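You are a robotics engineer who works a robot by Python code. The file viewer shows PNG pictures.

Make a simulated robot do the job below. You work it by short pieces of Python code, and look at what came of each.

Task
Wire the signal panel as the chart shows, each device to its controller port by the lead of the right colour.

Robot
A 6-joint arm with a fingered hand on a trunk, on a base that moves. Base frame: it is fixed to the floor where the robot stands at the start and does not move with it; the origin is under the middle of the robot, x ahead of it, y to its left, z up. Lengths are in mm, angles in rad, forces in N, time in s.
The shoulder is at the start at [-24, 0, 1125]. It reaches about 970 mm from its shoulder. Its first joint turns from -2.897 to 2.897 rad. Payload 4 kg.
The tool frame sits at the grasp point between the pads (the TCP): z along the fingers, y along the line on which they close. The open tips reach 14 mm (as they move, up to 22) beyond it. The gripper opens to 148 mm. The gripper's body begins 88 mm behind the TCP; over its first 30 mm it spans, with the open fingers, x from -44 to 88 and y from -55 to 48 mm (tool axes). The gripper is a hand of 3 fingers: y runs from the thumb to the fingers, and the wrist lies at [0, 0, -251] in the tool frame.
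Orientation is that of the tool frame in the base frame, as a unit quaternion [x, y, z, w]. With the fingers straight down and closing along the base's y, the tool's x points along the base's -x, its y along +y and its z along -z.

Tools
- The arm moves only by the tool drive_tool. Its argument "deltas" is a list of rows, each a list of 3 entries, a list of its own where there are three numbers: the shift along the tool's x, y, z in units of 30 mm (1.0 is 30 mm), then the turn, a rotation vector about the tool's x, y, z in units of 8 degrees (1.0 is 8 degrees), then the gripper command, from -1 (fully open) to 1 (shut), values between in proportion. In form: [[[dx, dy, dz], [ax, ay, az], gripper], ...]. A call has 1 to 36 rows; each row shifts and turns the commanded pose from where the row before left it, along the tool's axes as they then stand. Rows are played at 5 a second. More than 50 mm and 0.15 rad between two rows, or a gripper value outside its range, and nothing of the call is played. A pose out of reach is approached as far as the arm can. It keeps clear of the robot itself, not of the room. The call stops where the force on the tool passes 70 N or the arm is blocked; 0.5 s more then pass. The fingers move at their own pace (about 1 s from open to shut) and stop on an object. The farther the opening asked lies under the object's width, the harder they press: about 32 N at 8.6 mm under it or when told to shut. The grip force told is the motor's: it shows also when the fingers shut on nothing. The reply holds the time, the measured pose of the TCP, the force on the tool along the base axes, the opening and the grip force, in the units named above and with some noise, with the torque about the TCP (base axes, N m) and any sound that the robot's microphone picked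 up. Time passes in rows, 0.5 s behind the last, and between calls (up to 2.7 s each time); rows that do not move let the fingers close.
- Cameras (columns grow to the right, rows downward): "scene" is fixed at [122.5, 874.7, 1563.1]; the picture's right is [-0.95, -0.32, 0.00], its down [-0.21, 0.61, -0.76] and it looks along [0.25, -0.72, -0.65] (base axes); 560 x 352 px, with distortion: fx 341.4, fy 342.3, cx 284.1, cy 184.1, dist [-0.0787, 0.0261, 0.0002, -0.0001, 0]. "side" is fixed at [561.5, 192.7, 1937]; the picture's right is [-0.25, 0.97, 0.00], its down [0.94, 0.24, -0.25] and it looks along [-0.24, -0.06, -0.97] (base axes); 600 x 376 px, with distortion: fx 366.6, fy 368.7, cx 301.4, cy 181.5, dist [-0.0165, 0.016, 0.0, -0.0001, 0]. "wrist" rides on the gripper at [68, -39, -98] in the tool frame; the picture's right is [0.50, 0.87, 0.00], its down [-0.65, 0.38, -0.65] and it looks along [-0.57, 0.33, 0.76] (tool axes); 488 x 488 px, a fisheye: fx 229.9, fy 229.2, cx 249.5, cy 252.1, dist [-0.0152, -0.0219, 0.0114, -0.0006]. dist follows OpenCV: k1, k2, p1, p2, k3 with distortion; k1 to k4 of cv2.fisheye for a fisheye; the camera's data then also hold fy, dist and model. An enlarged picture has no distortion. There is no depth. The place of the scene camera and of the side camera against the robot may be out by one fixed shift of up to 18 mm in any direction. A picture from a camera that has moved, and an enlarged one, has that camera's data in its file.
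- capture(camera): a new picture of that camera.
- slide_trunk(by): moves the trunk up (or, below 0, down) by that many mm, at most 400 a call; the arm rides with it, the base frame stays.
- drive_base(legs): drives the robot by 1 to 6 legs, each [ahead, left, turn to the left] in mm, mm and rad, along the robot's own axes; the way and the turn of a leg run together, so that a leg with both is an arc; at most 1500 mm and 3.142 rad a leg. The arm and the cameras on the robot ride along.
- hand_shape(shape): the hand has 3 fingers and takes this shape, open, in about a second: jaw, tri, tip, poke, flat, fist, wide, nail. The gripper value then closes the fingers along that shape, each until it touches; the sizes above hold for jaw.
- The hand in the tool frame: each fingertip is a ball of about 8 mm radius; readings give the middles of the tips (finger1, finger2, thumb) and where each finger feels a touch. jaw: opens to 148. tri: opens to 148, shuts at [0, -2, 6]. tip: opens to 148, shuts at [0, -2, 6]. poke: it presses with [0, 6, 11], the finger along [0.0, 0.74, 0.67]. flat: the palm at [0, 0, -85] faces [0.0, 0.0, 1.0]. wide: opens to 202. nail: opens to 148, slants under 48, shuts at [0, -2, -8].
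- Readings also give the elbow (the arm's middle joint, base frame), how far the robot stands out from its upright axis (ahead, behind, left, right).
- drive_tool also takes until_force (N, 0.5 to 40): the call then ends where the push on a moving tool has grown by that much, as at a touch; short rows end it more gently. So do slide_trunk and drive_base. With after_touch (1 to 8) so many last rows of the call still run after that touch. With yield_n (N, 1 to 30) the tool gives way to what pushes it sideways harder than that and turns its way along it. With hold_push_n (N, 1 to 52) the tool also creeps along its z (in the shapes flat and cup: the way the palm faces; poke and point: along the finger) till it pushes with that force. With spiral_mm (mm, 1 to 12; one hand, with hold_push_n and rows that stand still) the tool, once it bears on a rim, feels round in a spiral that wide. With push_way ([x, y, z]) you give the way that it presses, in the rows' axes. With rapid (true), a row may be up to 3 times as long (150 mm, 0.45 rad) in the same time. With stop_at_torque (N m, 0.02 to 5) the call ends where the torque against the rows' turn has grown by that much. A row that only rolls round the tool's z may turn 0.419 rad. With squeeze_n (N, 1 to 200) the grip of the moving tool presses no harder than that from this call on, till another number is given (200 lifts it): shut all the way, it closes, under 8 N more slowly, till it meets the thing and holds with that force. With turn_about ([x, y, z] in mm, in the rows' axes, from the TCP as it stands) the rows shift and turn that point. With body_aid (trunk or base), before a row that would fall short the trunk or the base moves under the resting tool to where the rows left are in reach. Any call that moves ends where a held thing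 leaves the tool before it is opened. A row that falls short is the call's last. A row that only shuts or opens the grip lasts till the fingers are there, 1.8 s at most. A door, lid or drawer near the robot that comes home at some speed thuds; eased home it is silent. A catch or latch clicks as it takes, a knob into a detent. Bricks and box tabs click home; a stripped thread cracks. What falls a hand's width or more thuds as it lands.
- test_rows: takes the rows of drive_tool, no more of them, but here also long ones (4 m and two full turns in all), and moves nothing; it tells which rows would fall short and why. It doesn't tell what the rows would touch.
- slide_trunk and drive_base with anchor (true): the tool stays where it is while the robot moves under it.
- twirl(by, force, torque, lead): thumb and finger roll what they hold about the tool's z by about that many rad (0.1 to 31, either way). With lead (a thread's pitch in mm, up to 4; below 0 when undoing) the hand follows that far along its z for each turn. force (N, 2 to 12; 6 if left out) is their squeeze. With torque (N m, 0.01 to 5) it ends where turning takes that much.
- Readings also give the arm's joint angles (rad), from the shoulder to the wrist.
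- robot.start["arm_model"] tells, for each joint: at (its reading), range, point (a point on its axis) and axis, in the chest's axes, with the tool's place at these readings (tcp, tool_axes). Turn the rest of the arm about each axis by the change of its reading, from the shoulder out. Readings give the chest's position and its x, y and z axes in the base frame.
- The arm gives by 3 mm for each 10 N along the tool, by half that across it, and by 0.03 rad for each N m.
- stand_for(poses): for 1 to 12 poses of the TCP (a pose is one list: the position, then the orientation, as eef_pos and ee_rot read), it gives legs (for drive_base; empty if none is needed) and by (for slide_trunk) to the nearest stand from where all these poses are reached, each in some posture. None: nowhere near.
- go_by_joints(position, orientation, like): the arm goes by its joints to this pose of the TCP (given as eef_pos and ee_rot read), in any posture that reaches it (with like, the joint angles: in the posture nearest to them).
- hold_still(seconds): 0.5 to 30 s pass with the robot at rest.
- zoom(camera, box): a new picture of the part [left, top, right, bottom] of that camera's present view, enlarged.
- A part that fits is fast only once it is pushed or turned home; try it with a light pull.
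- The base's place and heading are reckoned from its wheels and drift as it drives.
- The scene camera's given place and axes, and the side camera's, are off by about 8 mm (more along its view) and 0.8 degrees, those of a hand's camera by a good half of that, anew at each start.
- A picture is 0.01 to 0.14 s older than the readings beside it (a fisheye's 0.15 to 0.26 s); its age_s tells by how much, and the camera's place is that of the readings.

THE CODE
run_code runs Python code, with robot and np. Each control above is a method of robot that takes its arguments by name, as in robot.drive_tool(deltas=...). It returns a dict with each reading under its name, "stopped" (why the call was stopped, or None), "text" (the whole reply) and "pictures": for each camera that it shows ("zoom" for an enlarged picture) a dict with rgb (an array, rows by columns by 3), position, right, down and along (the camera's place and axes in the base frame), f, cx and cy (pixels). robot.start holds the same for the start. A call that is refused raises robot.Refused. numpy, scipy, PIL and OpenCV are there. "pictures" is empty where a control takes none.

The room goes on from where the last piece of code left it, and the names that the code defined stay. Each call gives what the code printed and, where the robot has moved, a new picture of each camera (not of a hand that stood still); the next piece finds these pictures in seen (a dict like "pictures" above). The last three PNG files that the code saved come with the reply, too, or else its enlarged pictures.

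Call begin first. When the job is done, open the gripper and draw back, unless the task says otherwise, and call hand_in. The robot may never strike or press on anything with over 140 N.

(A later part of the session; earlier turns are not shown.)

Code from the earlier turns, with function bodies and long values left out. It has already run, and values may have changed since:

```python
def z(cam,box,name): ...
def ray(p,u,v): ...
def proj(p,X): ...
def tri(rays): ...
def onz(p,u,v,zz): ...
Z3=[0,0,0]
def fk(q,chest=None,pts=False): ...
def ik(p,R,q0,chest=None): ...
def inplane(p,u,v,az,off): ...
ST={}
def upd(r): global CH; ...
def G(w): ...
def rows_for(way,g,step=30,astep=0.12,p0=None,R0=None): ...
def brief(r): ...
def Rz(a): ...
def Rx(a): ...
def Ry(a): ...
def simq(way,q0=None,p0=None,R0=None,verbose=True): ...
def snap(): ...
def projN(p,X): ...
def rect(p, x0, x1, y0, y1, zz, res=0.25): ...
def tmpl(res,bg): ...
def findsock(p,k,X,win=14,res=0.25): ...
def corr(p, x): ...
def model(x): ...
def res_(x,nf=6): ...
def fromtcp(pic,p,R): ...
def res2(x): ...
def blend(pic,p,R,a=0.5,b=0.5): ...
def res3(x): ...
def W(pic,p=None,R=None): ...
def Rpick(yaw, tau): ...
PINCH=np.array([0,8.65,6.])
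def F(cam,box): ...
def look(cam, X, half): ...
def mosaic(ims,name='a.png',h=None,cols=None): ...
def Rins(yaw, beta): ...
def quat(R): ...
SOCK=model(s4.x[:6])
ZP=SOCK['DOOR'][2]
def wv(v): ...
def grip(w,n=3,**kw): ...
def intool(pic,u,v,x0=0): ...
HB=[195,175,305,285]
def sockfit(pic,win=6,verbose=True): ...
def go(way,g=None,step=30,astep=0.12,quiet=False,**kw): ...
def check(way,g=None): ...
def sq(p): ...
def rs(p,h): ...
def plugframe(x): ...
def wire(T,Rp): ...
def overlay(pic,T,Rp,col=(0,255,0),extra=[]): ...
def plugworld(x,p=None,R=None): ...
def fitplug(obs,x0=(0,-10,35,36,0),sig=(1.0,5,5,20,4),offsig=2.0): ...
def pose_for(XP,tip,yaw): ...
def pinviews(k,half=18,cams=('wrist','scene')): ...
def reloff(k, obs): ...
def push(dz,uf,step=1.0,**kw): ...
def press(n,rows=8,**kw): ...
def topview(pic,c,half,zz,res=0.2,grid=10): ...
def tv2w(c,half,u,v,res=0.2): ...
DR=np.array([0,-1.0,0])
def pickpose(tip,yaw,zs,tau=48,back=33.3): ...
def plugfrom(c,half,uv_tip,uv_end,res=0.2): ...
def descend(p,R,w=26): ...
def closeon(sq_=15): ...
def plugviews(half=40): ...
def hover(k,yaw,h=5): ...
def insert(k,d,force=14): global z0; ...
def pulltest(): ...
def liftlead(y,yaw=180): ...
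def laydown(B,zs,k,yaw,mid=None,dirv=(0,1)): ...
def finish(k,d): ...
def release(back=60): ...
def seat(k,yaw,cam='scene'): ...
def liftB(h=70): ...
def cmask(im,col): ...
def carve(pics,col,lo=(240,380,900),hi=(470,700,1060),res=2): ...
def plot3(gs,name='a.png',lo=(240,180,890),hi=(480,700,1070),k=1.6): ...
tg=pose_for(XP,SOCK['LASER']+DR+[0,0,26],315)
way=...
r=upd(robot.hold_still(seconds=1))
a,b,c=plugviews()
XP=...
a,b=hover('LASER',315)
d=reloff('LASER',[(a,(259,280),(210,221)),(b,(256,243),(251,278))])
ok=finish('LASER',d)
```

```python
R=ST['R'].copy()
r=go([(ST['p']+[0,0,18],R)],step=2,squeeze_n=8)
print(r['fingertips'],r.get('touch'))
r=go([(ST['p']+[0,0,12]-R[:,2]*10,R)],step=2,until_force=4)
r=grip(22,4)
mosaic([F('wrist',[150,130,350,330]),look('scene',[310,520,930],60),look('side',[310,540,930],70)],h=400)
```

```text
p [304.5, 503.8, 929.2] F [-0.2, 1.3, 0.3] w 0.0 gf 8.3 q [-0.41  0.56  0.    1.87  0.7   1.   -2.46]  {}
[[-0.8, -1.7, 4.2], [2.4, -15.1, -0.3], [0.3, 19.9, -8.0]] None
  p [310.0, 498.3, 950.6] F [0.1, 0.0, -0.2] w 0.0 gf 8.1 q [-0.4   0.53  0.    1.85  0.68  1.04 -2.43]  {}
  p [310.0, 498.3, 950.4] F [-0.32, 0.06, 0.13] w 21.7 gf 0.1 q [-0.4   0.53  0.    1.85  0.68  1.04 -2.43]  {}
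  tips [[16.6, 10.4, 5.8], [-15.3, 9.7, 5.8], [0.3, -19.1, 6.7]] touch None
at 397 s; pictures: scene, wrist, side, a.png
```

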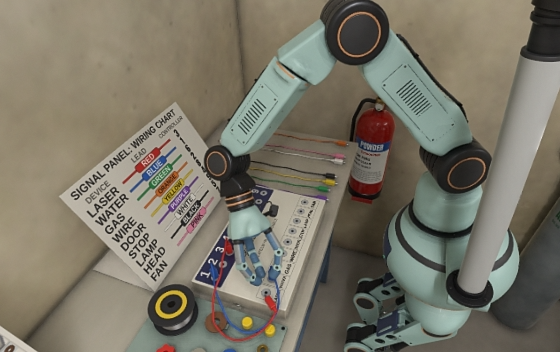

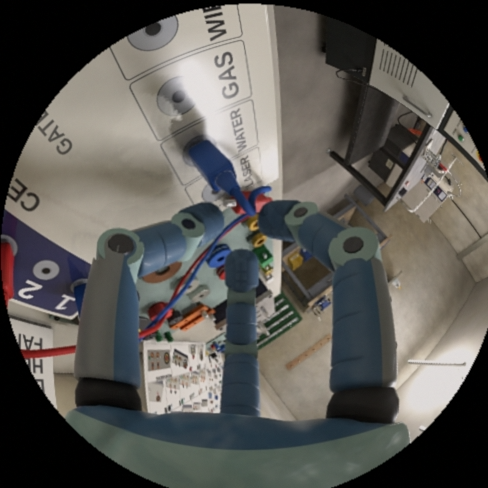

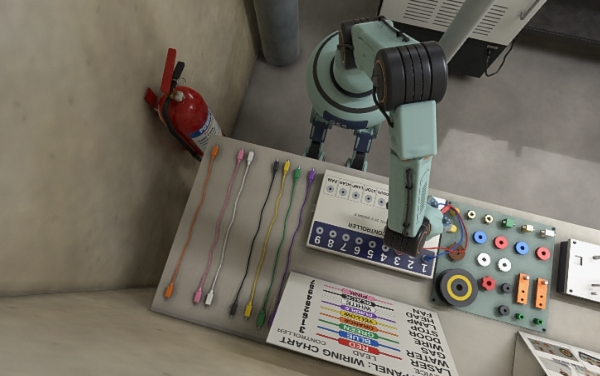

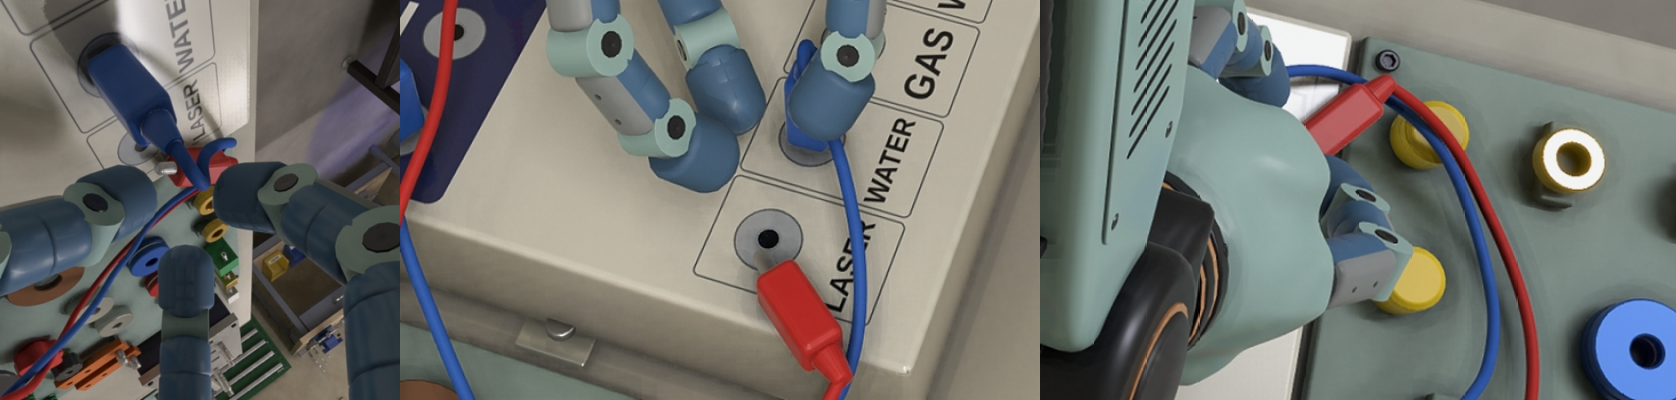

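```python
r=go([(ST['p']-R[:,2]*40,R)],step=4)
r=go([([350,380,1080],Rins(300,25)),([340,330,1080],Rins(280,15))],step=15)
r=upd(robot.hold_still(seconds=2))
b=rs(sq(look('scene',[300,540,930],60)),500); c=rs(sq(look('side',[300,540,930],60)),500)
mosaic([b,c,F('wrist',[250,60,430,240])],h=500)
```

```text
p [328.7, 479.6, 981.2] F [0.8, 0.7, 0.4] w 21.7 gf 0.1 q [-0.35  0.48  0.    1.81  0.63  1.13 -2.39]  {}
  p [339.3, 331.8, 1079.0] F [0.8, -0.9, -0.9] w 21.7 gf 0.1 q [-0.19 -0.    0.    2.06  0.29  0.96 -1.72]  {}
at 405 s; pictures: scene, wrist, side, a.png
```

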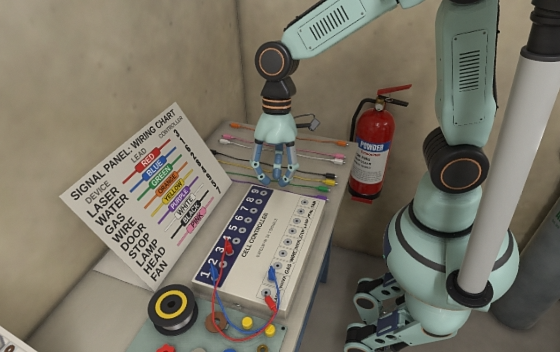

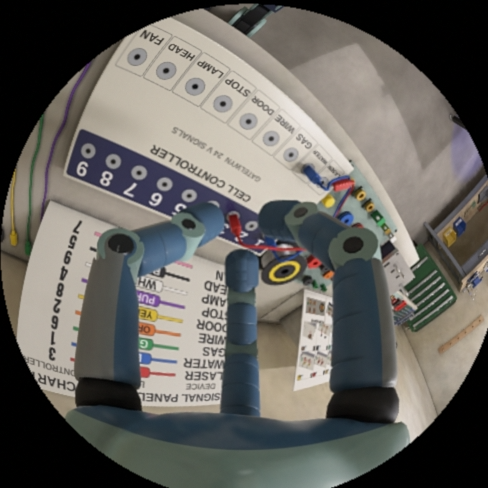

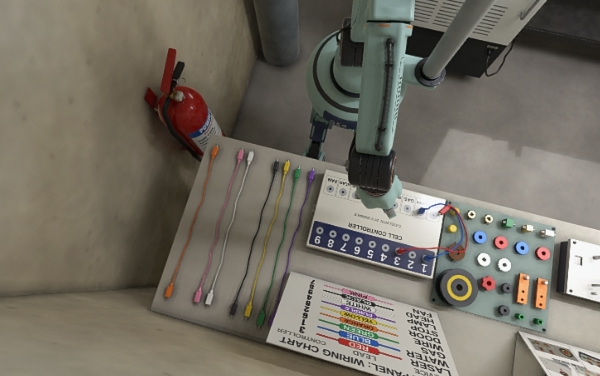

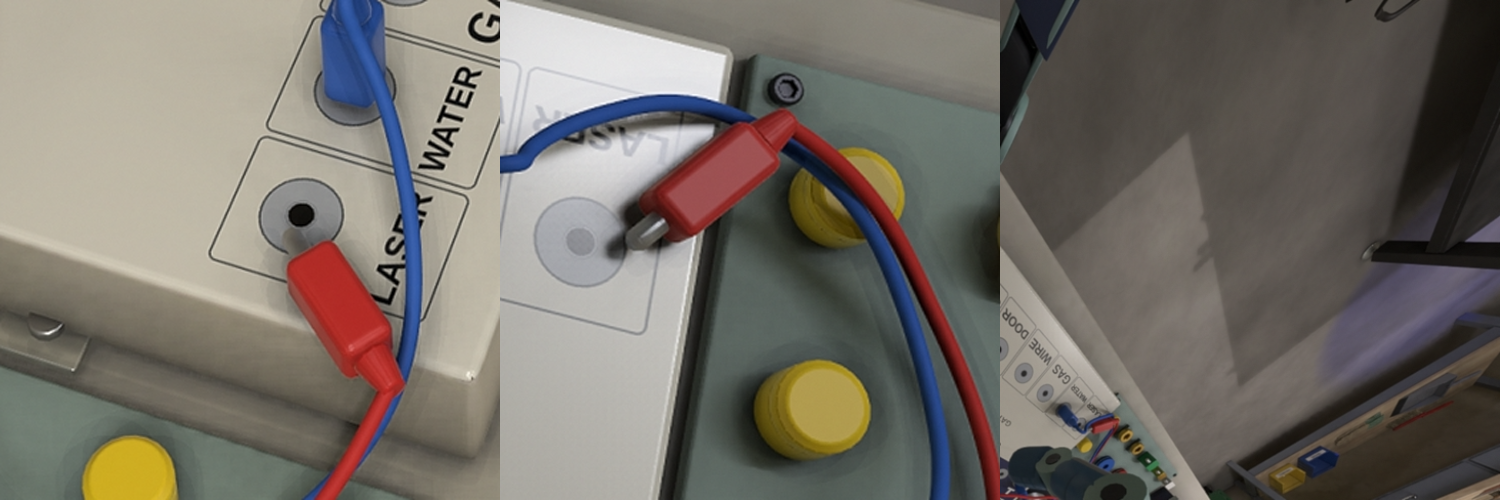

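```python
P1,e1=tri([ray(b,295,240),ray(c,138,238)]); P2,e2=tri([ray(b,371,358),ray(c,264,138)]); P3,e3=tri([ray(b,391,384),ray(c,290,122)])
print(P1,e1,P2,e2,P3,e3); u=(P1-P3)/np.linalg.norm(P1-P3); print(u,np.linalg.norm(P1-P3),np.degrees(np.arctan2(u[1],u[0])),np.degrees(np.arcsin(u[2])))
b2=look('scene',[350,540,920],120); c2=look('side',[350,540,920],120); w2=look('wrist',[340,540,920],150)
plot3({'blue':carve([b2,c2],'blue',lo=(240,380,860)),'red':carve([b2,c2],'red',lo=(240,380,860))},lo=(240,380,850))
mosaic([b2,c2,w2],'b.png',h=420)
```

```text
[297.48 522.59 906.96] [0.33488790855603245, 0.3348879085559097] [268.3  546.47 909.13] [0.38609963786041673, 0.38609963786034324] [262.34 551.39 908.87] [0.3613751256758156, 0.3613751256757286]
[ 0.77 -0.63 -0.04] 45.47707769619344 -39.3421776785301 -2.4163798216859993
at 405 s; pictures: a.png, b.png
```

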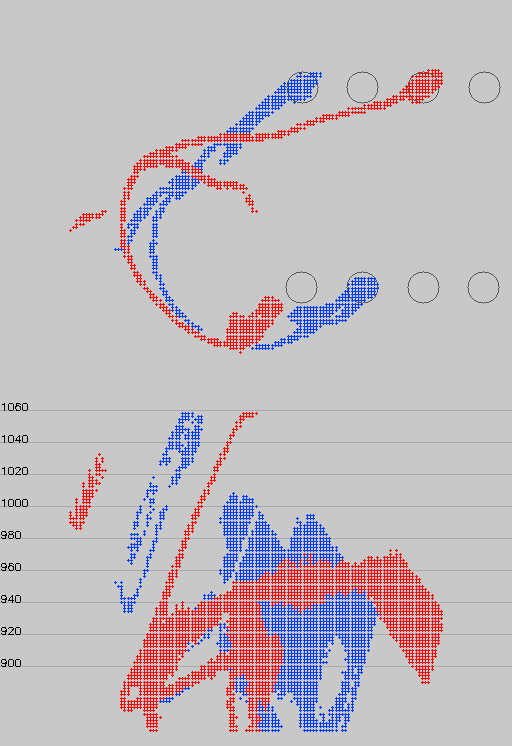

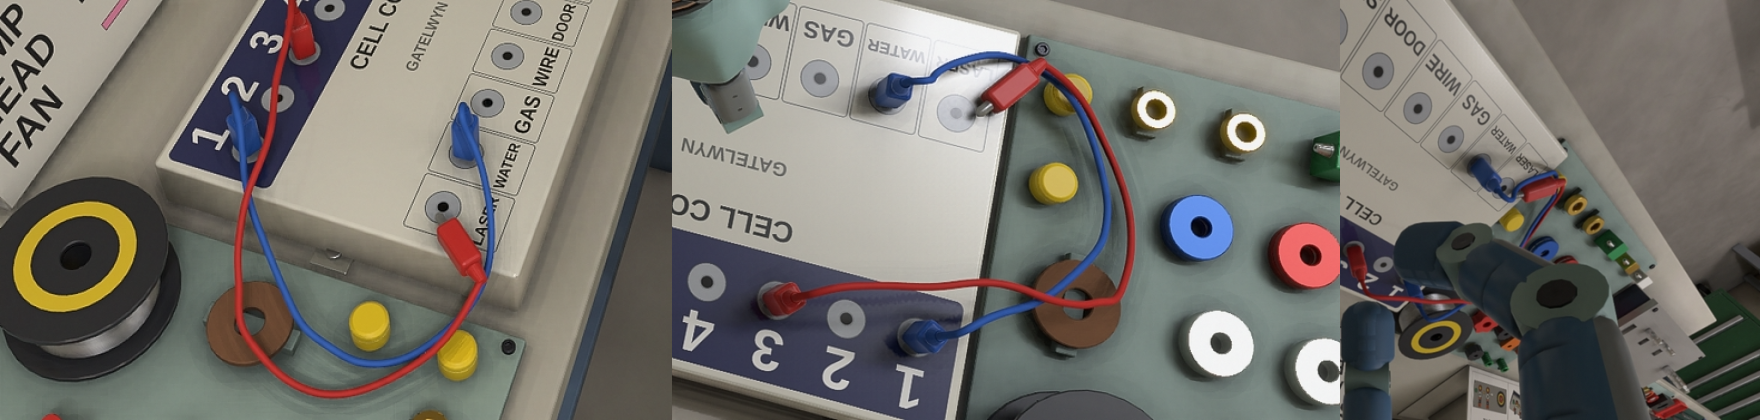

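```python
def topdown(tip,yaw,zs,back=20,w=2):
    d=np.array([np.cos(np.radians(yaw)),np.sin(np.radians(yaw)),0]); R=Rpick(yaw,0)
    p=np.array([tip[0],tip[1],zs+14+14])-d*back+DR
    return p,R
p,R=topdown((299.2,521.2),320.7,ZP)
way=[([310,480,1050],R),(p+[0,0,50],R),(p+[0,0,10],R)]
way2=[(p+[35,-14,0],Rpick(315,0)),(p+[68,-60,0],Rpick(290,0)),(p+[73,-115,0],Rpick(275,0))]
if check(way+way2):
    r=go(way[:2],G(2),squeeze_n=15); r=go(way[2:],step=6)
    r=go([(p+[0,0,-5],R)],step=1.2,until_force=2); print(ST['p']-p,r.get('touch'),r['fingertips'])
b=rs(sq(look('scene',[300,530,920],55)),450); c=rs(sq(look('side',[300,530,920],55)),450)
mosaic([b,c,F('wrist',[170,150,330,310])],h=450)
```

```text
p [284.5, 531.1, 978.6] F [0.0, -0.4, 0.4] w 0.0 gf 14.8 q [-0.84  0.34  0.    1.93 -0.14  0.78 -1.53]  {}
  p [281.3, 534.3, 938.8] F [0.2, 0.7, 1.2] w 0.0 gf 14.6 q [-0.83  0.42  0.    1.96 -0.15  0.69 -1.51]  {}
  p [283.4, 533.6, 930.9] F [0.1, 0.0, 0.3] w 0.0 gf 15.5 q [-0.83  0.43  0.    1.96 -0.16  0.67 -1.51] STOP:stopped in row 11: the force on the tool changed by as much as was asked; the commanded pose now lies on the row's line, as far along as the tool got {}
[-0.32  0.73  2.69] None [[5.7, 3.7, 5.8], [-5.4, 4.1, 7.4], [-0.3, -4.8, 7.0]]
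at 412 s; pictures: scene, wrist, side, a.png
```

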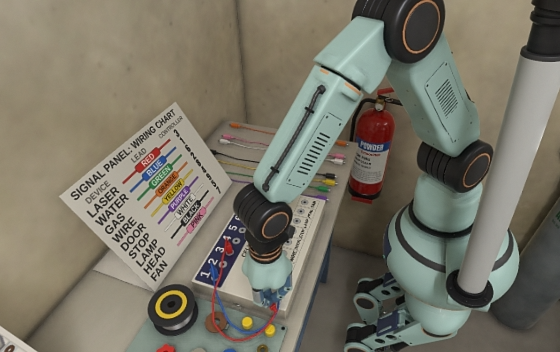

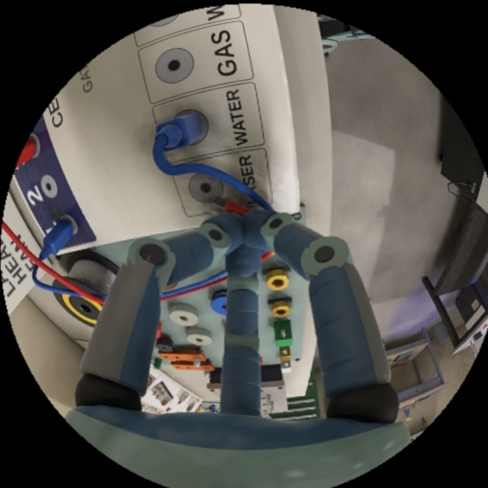

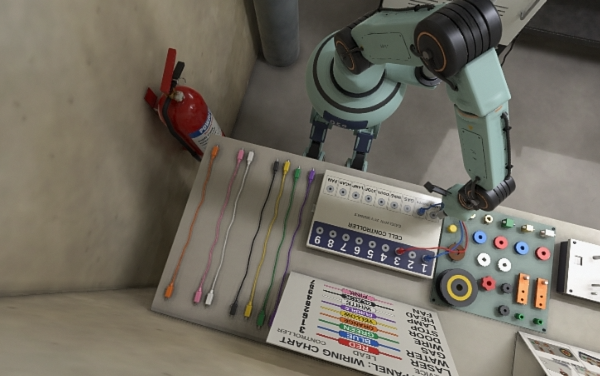

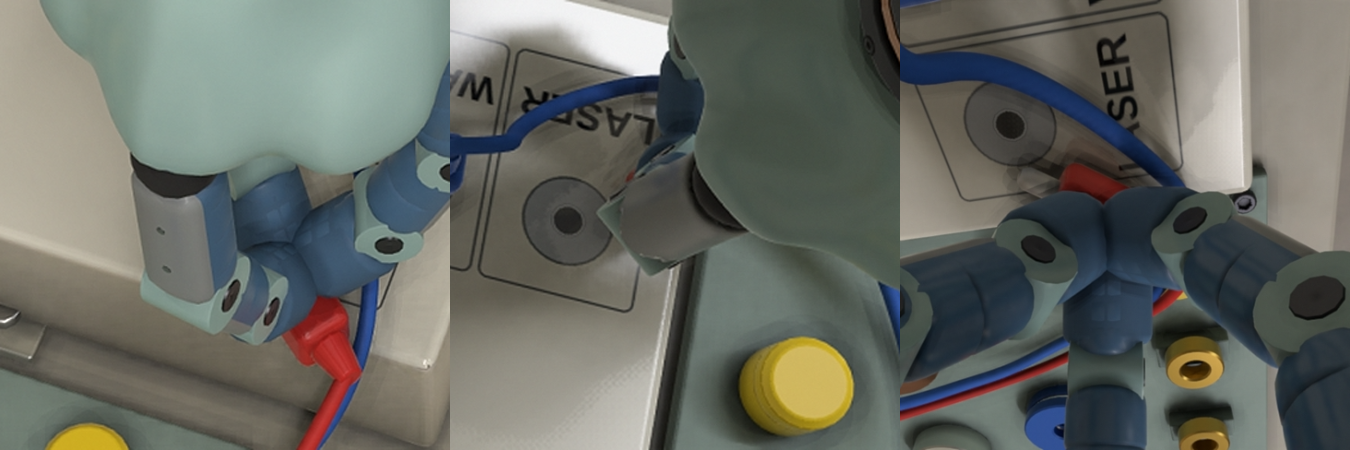

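```python
r=press(2.5,5); print(ST['p']-p)
zz=ST['p'][2]
w2=[(np.r_[x[0][:2],zz],x[1]) for x in way2]
r=go(w2[:1],step=3,astep=0.03,hold_push_n=2.5); print(r.get('touch'))
b=rs(sq(look('scene',[320,520,920],55)),450)
mosaic([b,F('wrist',[170,150,330,310])],h=450)
```

```text
p [283.6, 533.2, 930.7] F [0.01, -0.01, 2.22] w 0.0 gf 15.3 q [-0.83  0.43  0.    1.96 -0.16  0.67 -1.51]  {}
    ['moment: [0.01, 0.01, -0.01]', 'fingertips: [[5.7, 3.7, 5.8], [-5.4, 4.1, 7.4], [-0.3, -4.8, 7.0]]']
[-0.12  0.33  2.49]
  p [317.7, 518.0, 926.8] F [-0.2, 0.5, 0.7] w 0.0 gf 14.6 q [-0.75  0.46  0.    1.91 -0.14  0.67 -1.5 ]  {}
None
at 416 s; pictures: scene, wrist, side, a.png
```

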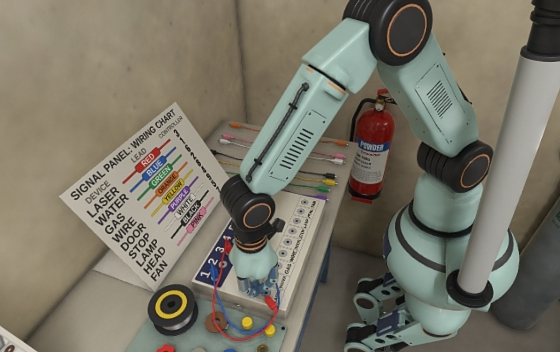

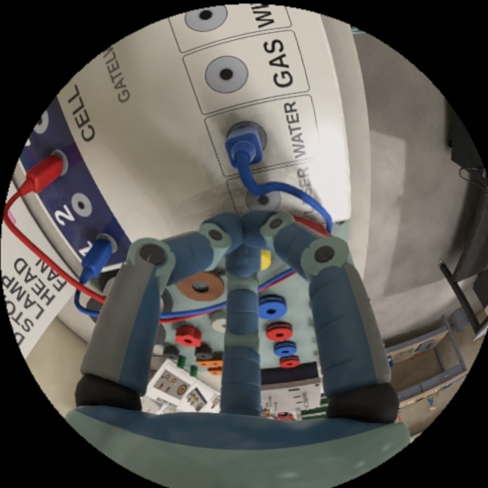

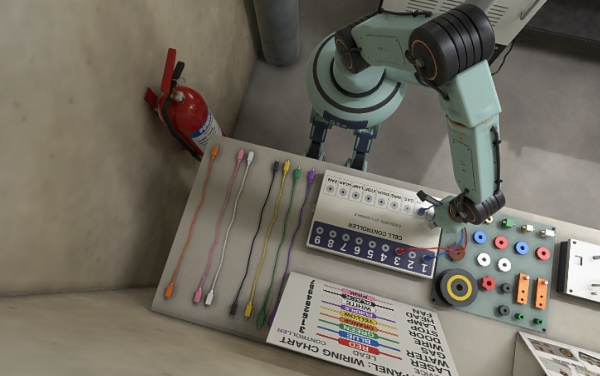

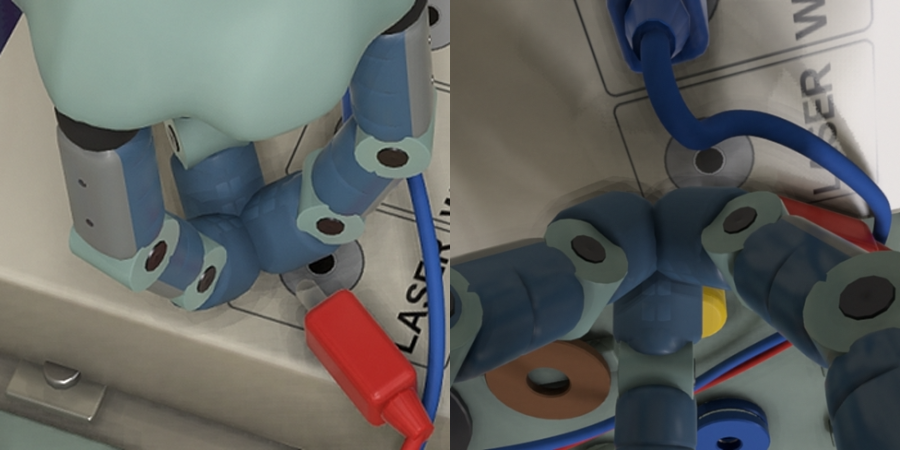

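```python
r=go([(ST['p']+[0,0,15],ST['R'])],G(8),step=5,quiet=True)
r=go([([340,440,1030],Rpick(310,0))],step=15)
r=upd(robot.hold_still(seconds=1)); brief(r)
b=rs(sq(look('scene',[285,535,910],40)),500); c=rs(sq(look('side',[285,535,910],40)),500); a=rs(look('wrist',[285,535,910],40),500)
mosaic([b,c,a],h=500)
```

```text
p [340.5, 440.8, 1030.3] F [-0.1, -0.2, -0.2] w 7.7 gf 0.0 q [-0.61  0.21  0.    1.93 -0.09  0.89 -1.61]  {}
  p [340.4, 440.8, 1030.2] F [-0.03, 0.06, 0.06] w 7.7 gf 0.1 q [-0.61  0.21  0.    1.93 -0.09  0.89 -1.61]  {}
at 420 s; pictures: scene, wrist, side, a.png
```

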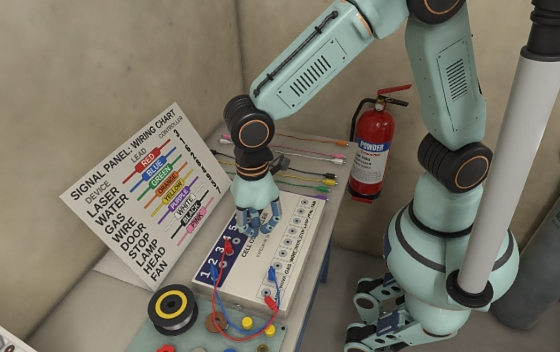

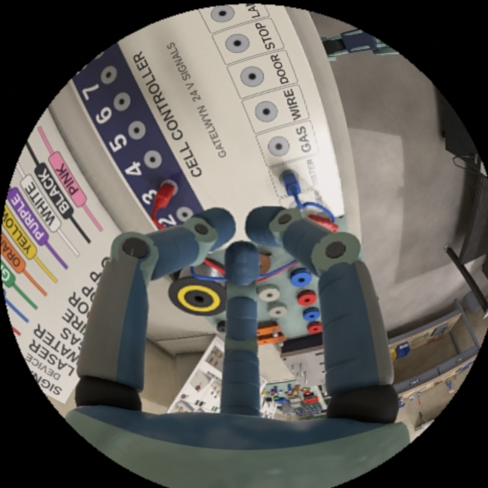

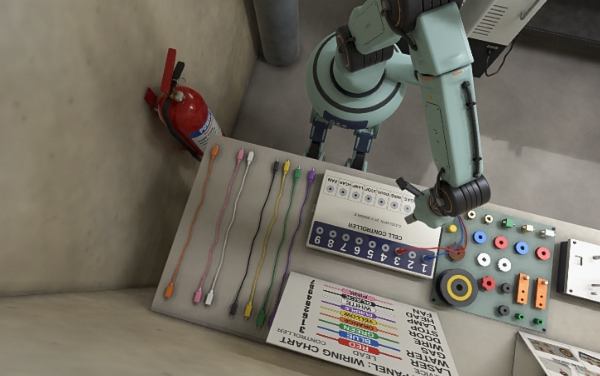

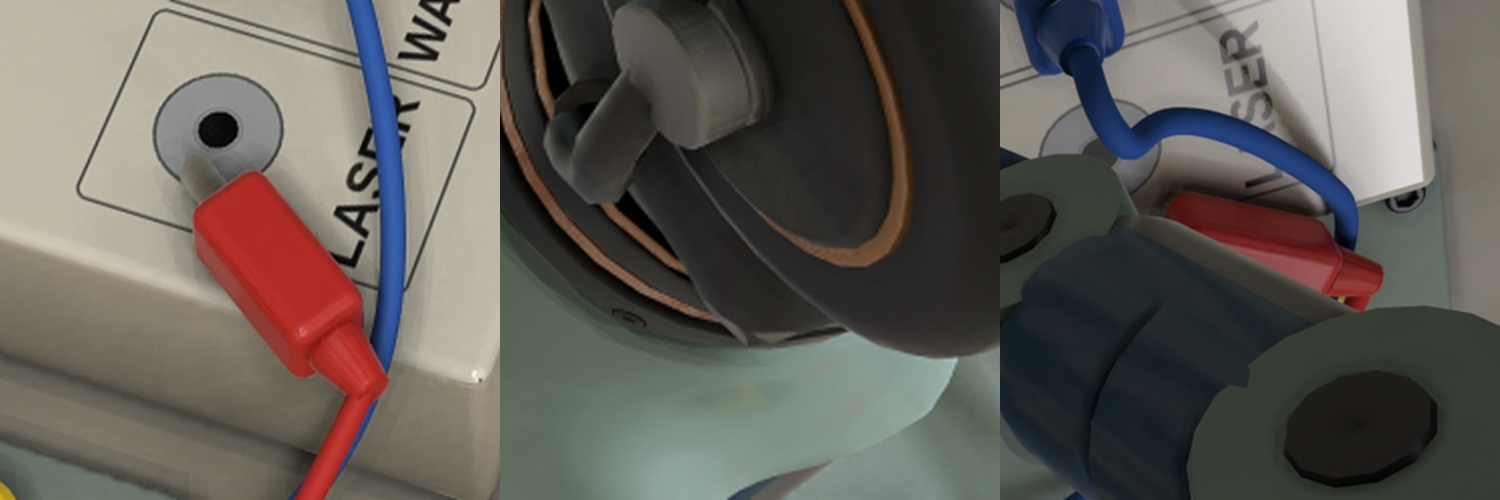

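```python
P1=onz(b,198,172,907); P3=onz(b,370,387,908.8); u=(P1-P3); yaw=np.degrees(np.arctan2(u[1],u[0]))%360; u/=np.linalg.norm(u); print(P1,P3,yaw)
def vgrasp_pose(center,thumb_az,zs):
    R=Rpick(thumb_az,0)
    return np.array([center[0],center[1],zs+10+6])+DR-R@np.array([0,-7.5,0]),R
cen=P1-u*21.8
p,R=vgrasp_pose(cen,yaw-90,ZP)
way=[([310,500,1030],Rpick(270,0)),(p+[0,0,60],R),(p+[0,0,14],R)]
if check(way):
    r=go(way[:2],G(32)); r=go(way[2:],step=8)
    r=go([(p,R)],step=1.5,until_force=4); print(ST['p']-p,r.get('touch'),r['fingertips'])
b=rs(sq(look('scene',[285,535,915],45)),450)
mosaic([b,F('wrist',[170,150,330,310])],h=450)
```

```text
[298.43 523.51 907.  ] [259.97 550.14 908.8 ] 325.30385092887315
  p [281.8, 541.3, 976.2] F [-0.2, -1.1, 0.1] w 31.9 gf 0.0 q [-0.85  0.36  0.    1.91 -0.14  0.79 -0.02]  {}
  p [286.8, 539.7, 929.4] F [0.3, -0.1, 0.5] w 31.9 gf 0.1 q [-0.84  0.44  0.    1.94 -0.17  0.67 -0.  ]  {}
  p [284.3, 541.6, 917.2] F [0.7, -0.4, 1.2] w 31.8 gf 0.1 q [-0.84  0.47  0.    1.94 -0.17  0.64  0.  ]  {}
[-0.49  0.53  0.99] None [[21.6, 11.9, 6.3], [-21.7, 11.4, 5.8], [-0.2, -23.8, 4.9]]
at 427 s; pictures: scene, wrist, side, a.png
```

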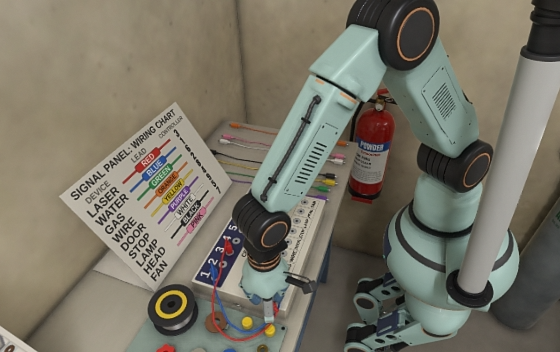

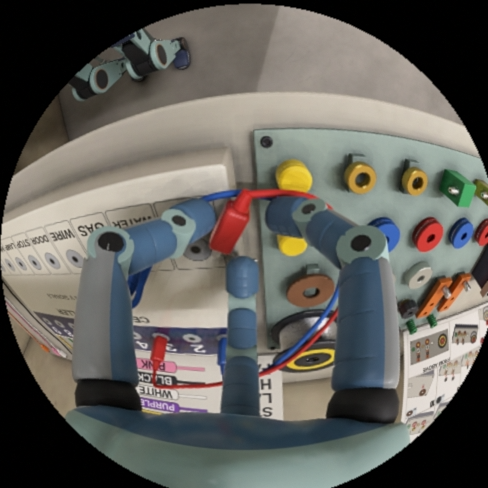

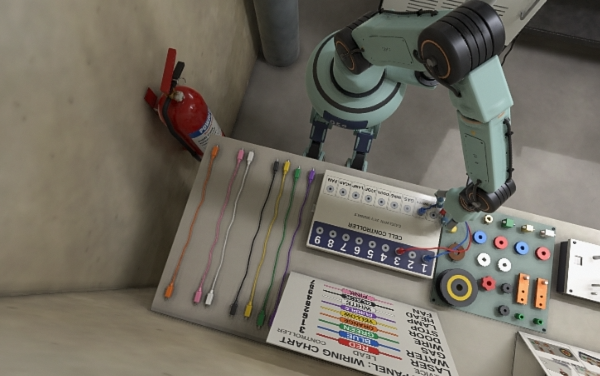

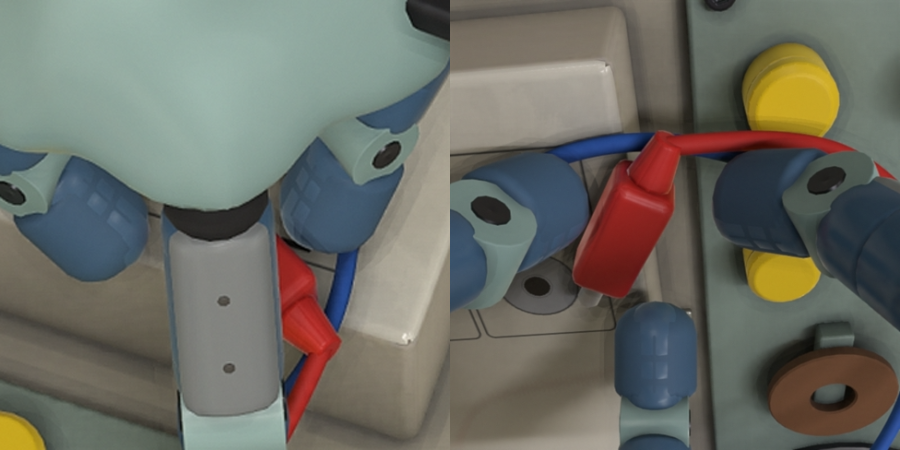

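```python
r=go([(ST['p']+[0,0,-1.5],R)],step=1.5,quiet=True)
r=grip(0,5,squeeze_n=10)
a1=F('wrist',[170,150,330,310])
r=go([(ST['p']+[0,0,20],R)],step=3); print(r['fingertips'],r.get('touch'))
b=rs(sq(look('scene',[285,535,925],45)),450)
mosaic([a1,b,F('wrist',[170,150,330,310])],h=450)
```

```text
p [284.3, 542.7, 915.5] F [0.31, -0.77, 2.15] w 15.4 gf 9.7 q [-0.83  0.48  0.    1.94 -0.14  0.64 -0.02]  {}
  tips [[7.8, 6.0, 4.0], [-10.2, 7.6, 4.5], [-0.2, -16.6, 6.4]] touch [[7.3, 0.9, 4.4], [-7.4, 5.0, 5.1], [1.0, -12.4, 6.5]]
  p [283.8, 543.5, 935.5] F [0.8, 0.0, -0.5] w 16.4 gf 6.8 q [-0.84  0.44  0.    1.94 -0.16  0.68 -0.  ]  {}
[[8.7, 6.1, 4.5], [-11.1, 7.0, 4.2], [-0.2, -16.6, 6.4]] [[8.4, 1.2, 4.0], [-8.9, 2.6, 5.5], [0.9, -12.3, 6.1]]
at 431 s; pictures: scene, wrist, side, a.png
```

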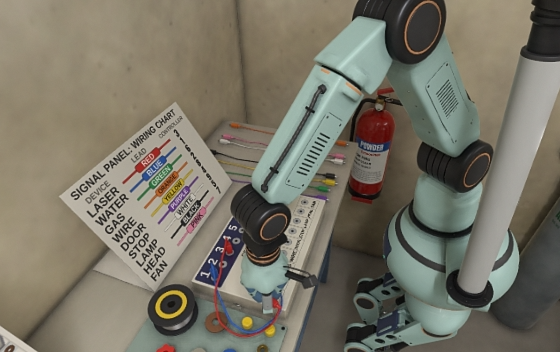

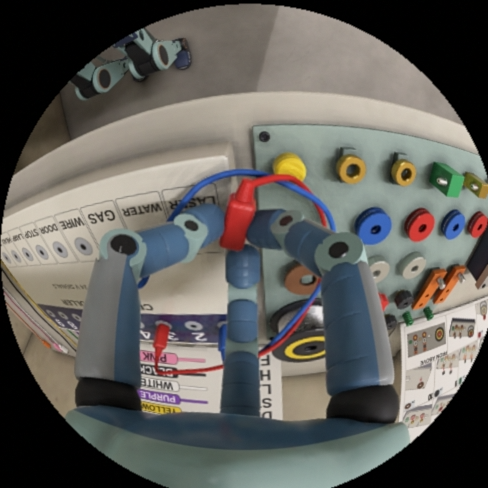

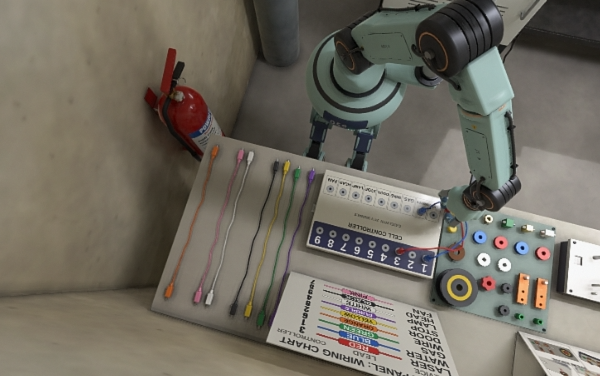

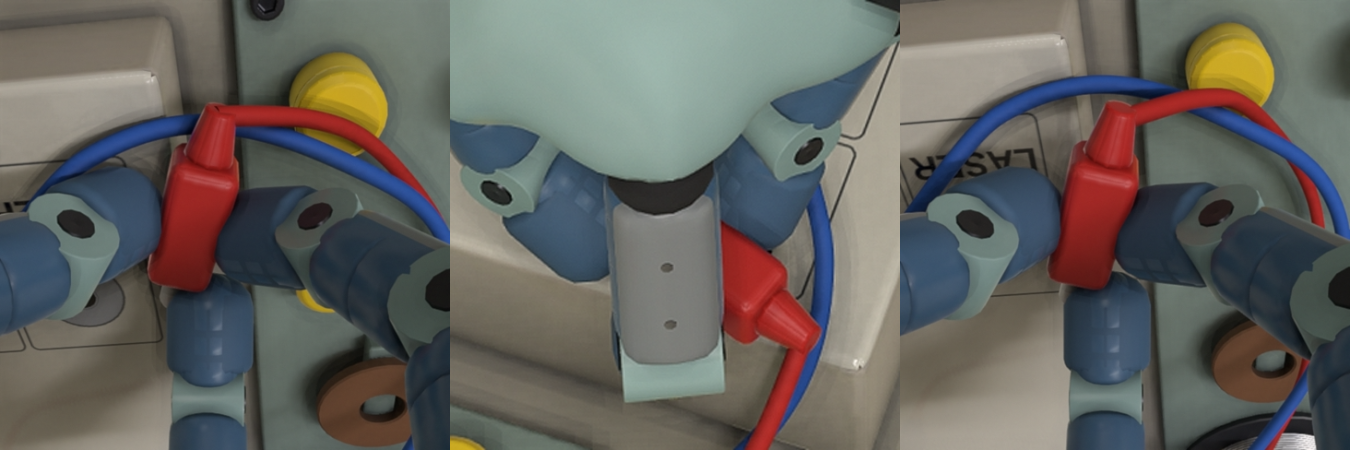

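```python
a=F('wrist',[170,150,330,310])
def intoolz(pic,u,v,z0):
    o,d=ray(pic,u,v); o=ST['R'].T@(o-ST['p']); d=ST['R'].T@d
    return o+d*(z0-o[2])/d[2]
k=488/450
t_=intoolz(a,166*k,290*k,8); e_=intoolz(a,222*k,110*k,8); print(t_,e_,np.linalg.norm(t_-e_))
uw=ST['R']@(t_-e_); cy=np.degrees(np.arctan2(uw[1],uw[0]))%360; print(cy)
R2=Rz(275-cy)@R
way=[([300,530,1030],R),([350,430,1040],Rz((275-cy)/2)@R),([357,300,1000],R2),([357,300,926],R2)]
if check(way):
    r=go(way,step=12,astep=0.08); print(r.get('touch'))
    r=go([([357,300,912],R2)],step=1.2,until_force=2); print(r.get('touch'))
mosaic([F('wrist',[170,150,330,310]),sq(look('scene',[357,300,915],45))],h=400)
```

```text
[-14.43  -3.11   8.  ] [ 30.54 -13.69   8.  ] 46.20059748984694
338.4385686112757
  p [356.2, 299.9, 927.5] F [-0.5, 0.3, -0.4] w 16.7 gf 10.1 q [-0.26  0.3   0.    2.16 -0.08  0.56  0.47]  {}
[[8.1, 0.5, 3.6], [-8.8, 3.1, 5.2], [1.2, -11.7, 6.3]]
  p [358.3, 299.5, 914.4] F [-0.1, 0.6, 0.7] w 16.7 gf 9.8 q [-0.26  0.33  0.    2.16 -0.07  0.53  0.46] STOP:stopped in row 13: the force on the tool changed by as much as was asked; the commanded pose now lies on the row's line, as far along as the tool got {}
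[[7.3, 0.4, 4.0], [-9.1, 2.2, 5.0], [0.7, -13.4, 6.3]]
at 442 s; pictures: scene, wrist, side, a.png
```

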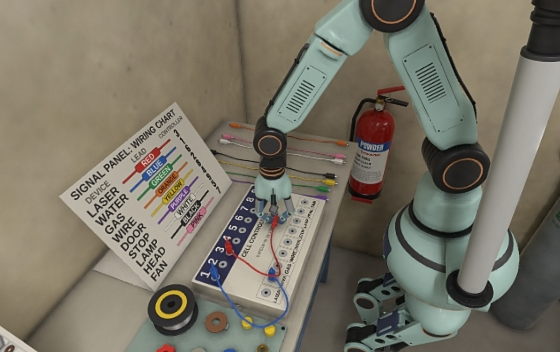

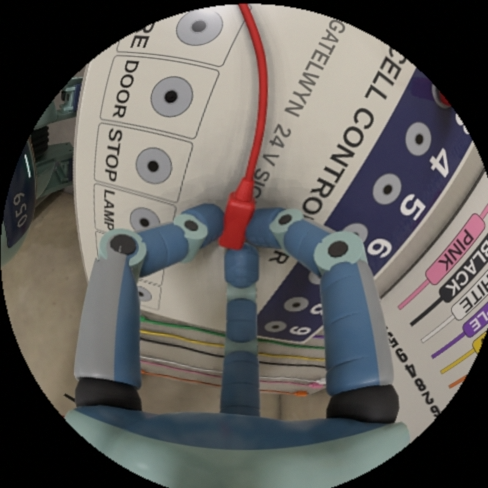

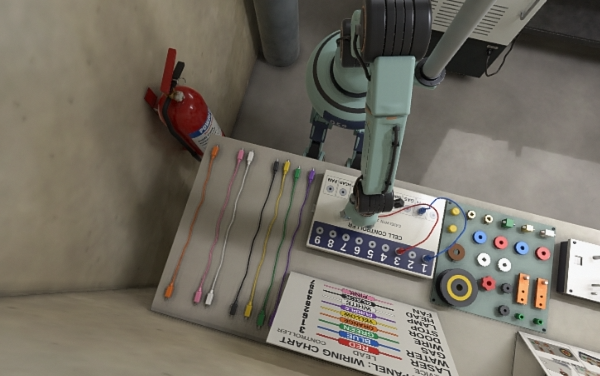

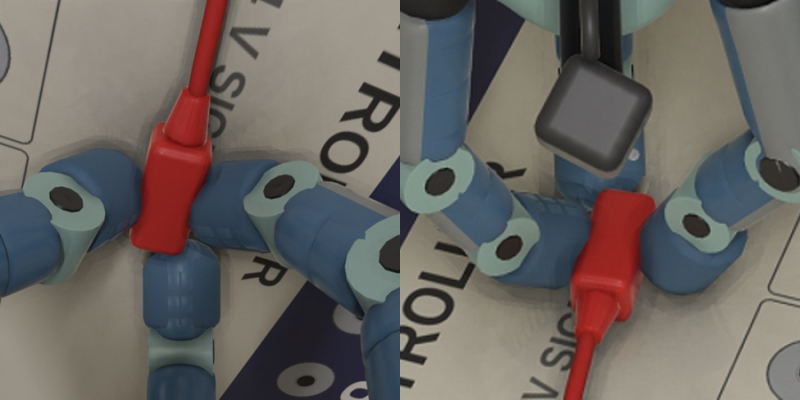

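```python
r=grip(32,3)
r=go([(ST['p']+[0,0,25],R2)],step=6,quiet=True)
r=go([([340,200,1070],Rpick(230,0))])
cB=np.array([357,300,ZP+7]); c=look('side',cB,60); b=look('scene',cB,60)
b2=look('scene',[340,480,920],100); c2=look('side',[340,480,920],100)
mosaic([topview(c,cB,45,ZP+7),topview(b,cB,45,ZP+7)],'a.png')
mosaic([b2,c2,look('wrist',[330,490,930],100)],'b.png',h=420)
```

```text
p [358.4, 299.4, 914.4] F [0.11, -0.01, 0.24] w 29.7 gf 0.1 q [-0.26  0.33  0.    2.16 -0.07  0.53  0.46]  {}
  tips [[18.9, 10.8, 6.5], [-19.1, 12.0, 6.1], [0.2, -23.5, 5.7]] touch [None, None, [1.0, -24.3, 14.9]]
  p [340.0, 196.4, 1068.4] F [0.1, -0.3, 0.9] w 31.4 gf 0.0 q [ 0.01 -0.04  0.    2.12  0.01  0.93 -0.9 ]  {}
at 447 s; pictures: scene, wrist, side, a.png, b.png
```

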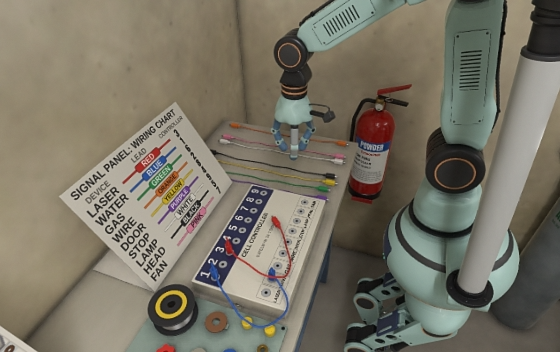

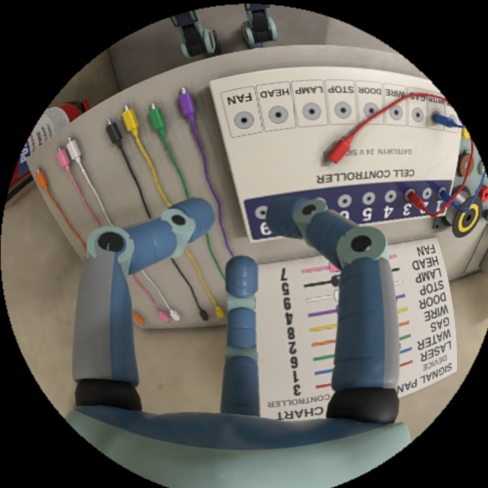

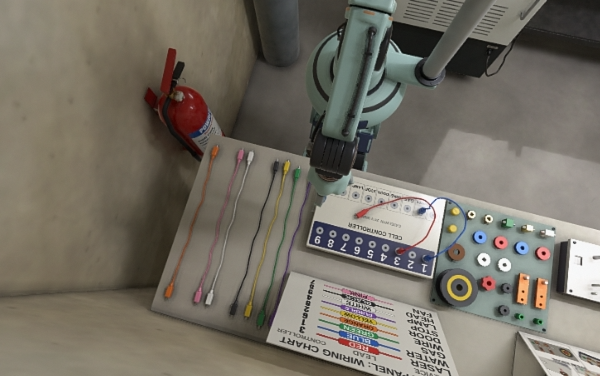

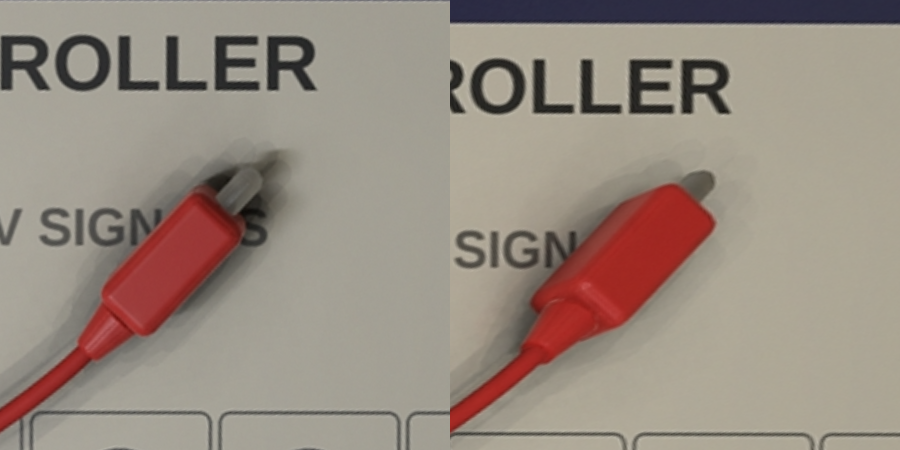

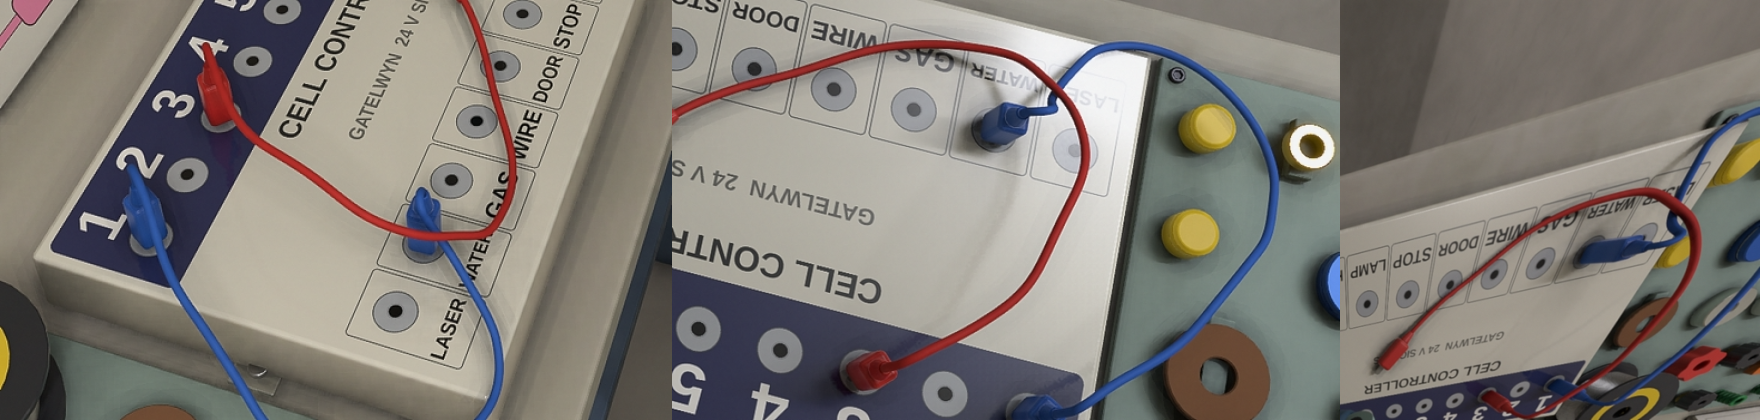

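```python
def closeon(sq_=15):
    R=ST['R'].copy()
    r=upd(robot.drive_tool(deltas=[[Z3,Z3,G(18)]]*3,squeeze_n=sq_)); ST['g']=G(18)
    for i in range(3):
        t=r.get('touch'); print('  pre',r['grip_width'],r['eef_pos'],t)
        if t and any(x is not None and x[2]>8 and abs(x[0])>10 for x in t):
            v=(R.T@np.array([0,0,0.7])/30).tolist(); r=upd(robot.drive_tool(deltas=[[v,Z3,G(18)],[Z3,Z3,G(18)]]))
        else: break
    r=grip(0,5,squeeze_n=sq_)
    t=r.get('touch')
    if t: print('  contact heights',[None if x is None else round((ST['p']+ST['R']@np.array(x))[2],1) for x in t])
    return r
tip,yaw=plugfrom(cB,45,(259,170),(88,352))
p,R=pickpose(tip,yaw,ZP)
way=[(p+[0,-30,130],Rpick(290,15)),(p+[0,0,70],Rpick(yaw,42)),(p+[0,0,35],R)]
if check(way+[(p,R)]):
    r=go(way,G(26),step=20); r=descend(p,R); a1=F('wrist',HB)
    r=closeon(); a2=F('wrist',HB)
    mosaic([a1,a2],h=400)
```

```text
plug tip [368.  293.2] yaw 316.8 len 49.9
  p [343.8, 318.2, 956.8] F [0.0, -0.2, 0.1] w 25.6 gf 0.0 q [-0.8   0.38  0.    2.36 -1.36  0.96 -0.4 ]  {}
  p [342.8, 314.0, 920.9] F [-0.6, 1.3, 0.3] w 25.6 gf 0.1 q [-0.78  0.48  0.    2.36 -1.45  0.94 -0.26] STOP:stopped in row 10: the force on the tool changed by as much as was asked; the commanded pose now lies on the row's line, as far along as the tool got {}
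  down: off [-1.56 -0.42  0.65] touch [None, [-15.8, 13.9, 15.7], None]
  pre 20.4 [342.8, 313.9, 920.8] [[7.6, 4.1, 2.6], [-7.3, 3.2, 2.9], None]
  p [342.8, 313.9, 920.8] F [-0.16, -0.25, -0.24] w 20.3 gf 14.8 q [-0.78  0.48  0.    2.36 -1.45  0.94 -0.26]  {}
  tips [[12.1, 3.0, 2.3], [-11.3, 2.7, 3.2], [-0.2, -6.4, -0.1]] touch [[7.4, 2.7, 1.9], [-7.3, 1.2, 2.9], [0.1, -2.9, 4.5]]
  contact heights [np.float64(917.5), np.float64(918.0), np.float64(920.0)]
at 458 s; pictures: scene, wrist, side, a.png
```

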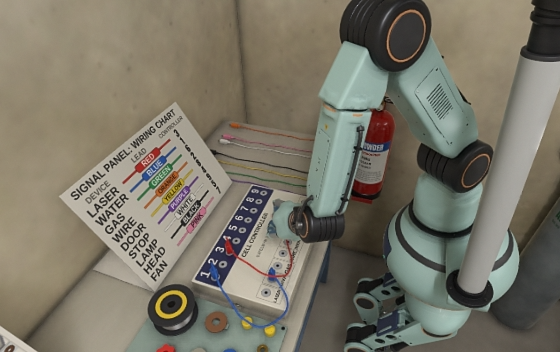

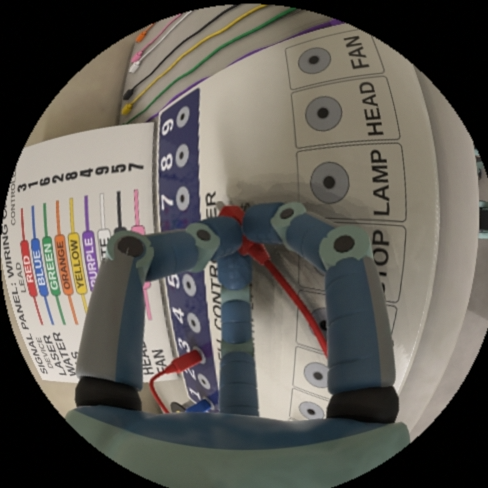

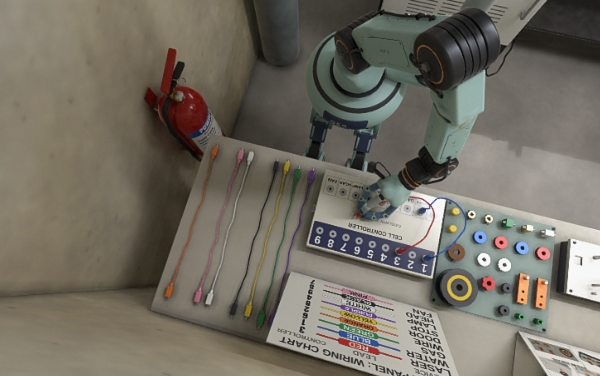

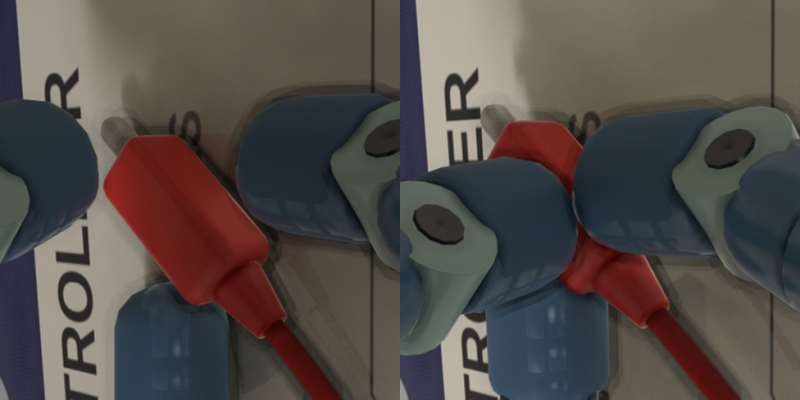

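```python
r=grip(26,4)
r=go([(ST['p']+[0,0,1.5],R)],step=1.5); print(r.get('touch'))
a=F('wrist',HB)
cc=ST['p']+ST['R']@PINCH
im=topview(a,cc,40,ZP+7,0.16)
mosaic([a,im])
```

```text
p [342.8, 313.9, 920.8] F [-0.04, 0.11, -0.02] w 25.5 gf 0.1 q [-0.78  0.48  0.    2.36 -1.45  0.94 -0.26]  {}
  tips [[15.6, 4.2, 2.8], [-14.9, 4.3, 2.6], [-0.8, -10.5, -0.6]] touch None
  p [342.8, 313.3, 921.6] F [0.9, -0.3, 0.9] w 26.2 gf 0.1 q [-0.78  0.47  0.    2.37 -1.46  0.93 -0.26]  {}
None
at 460 s; pictures: scene, wrist, side, a.png
```

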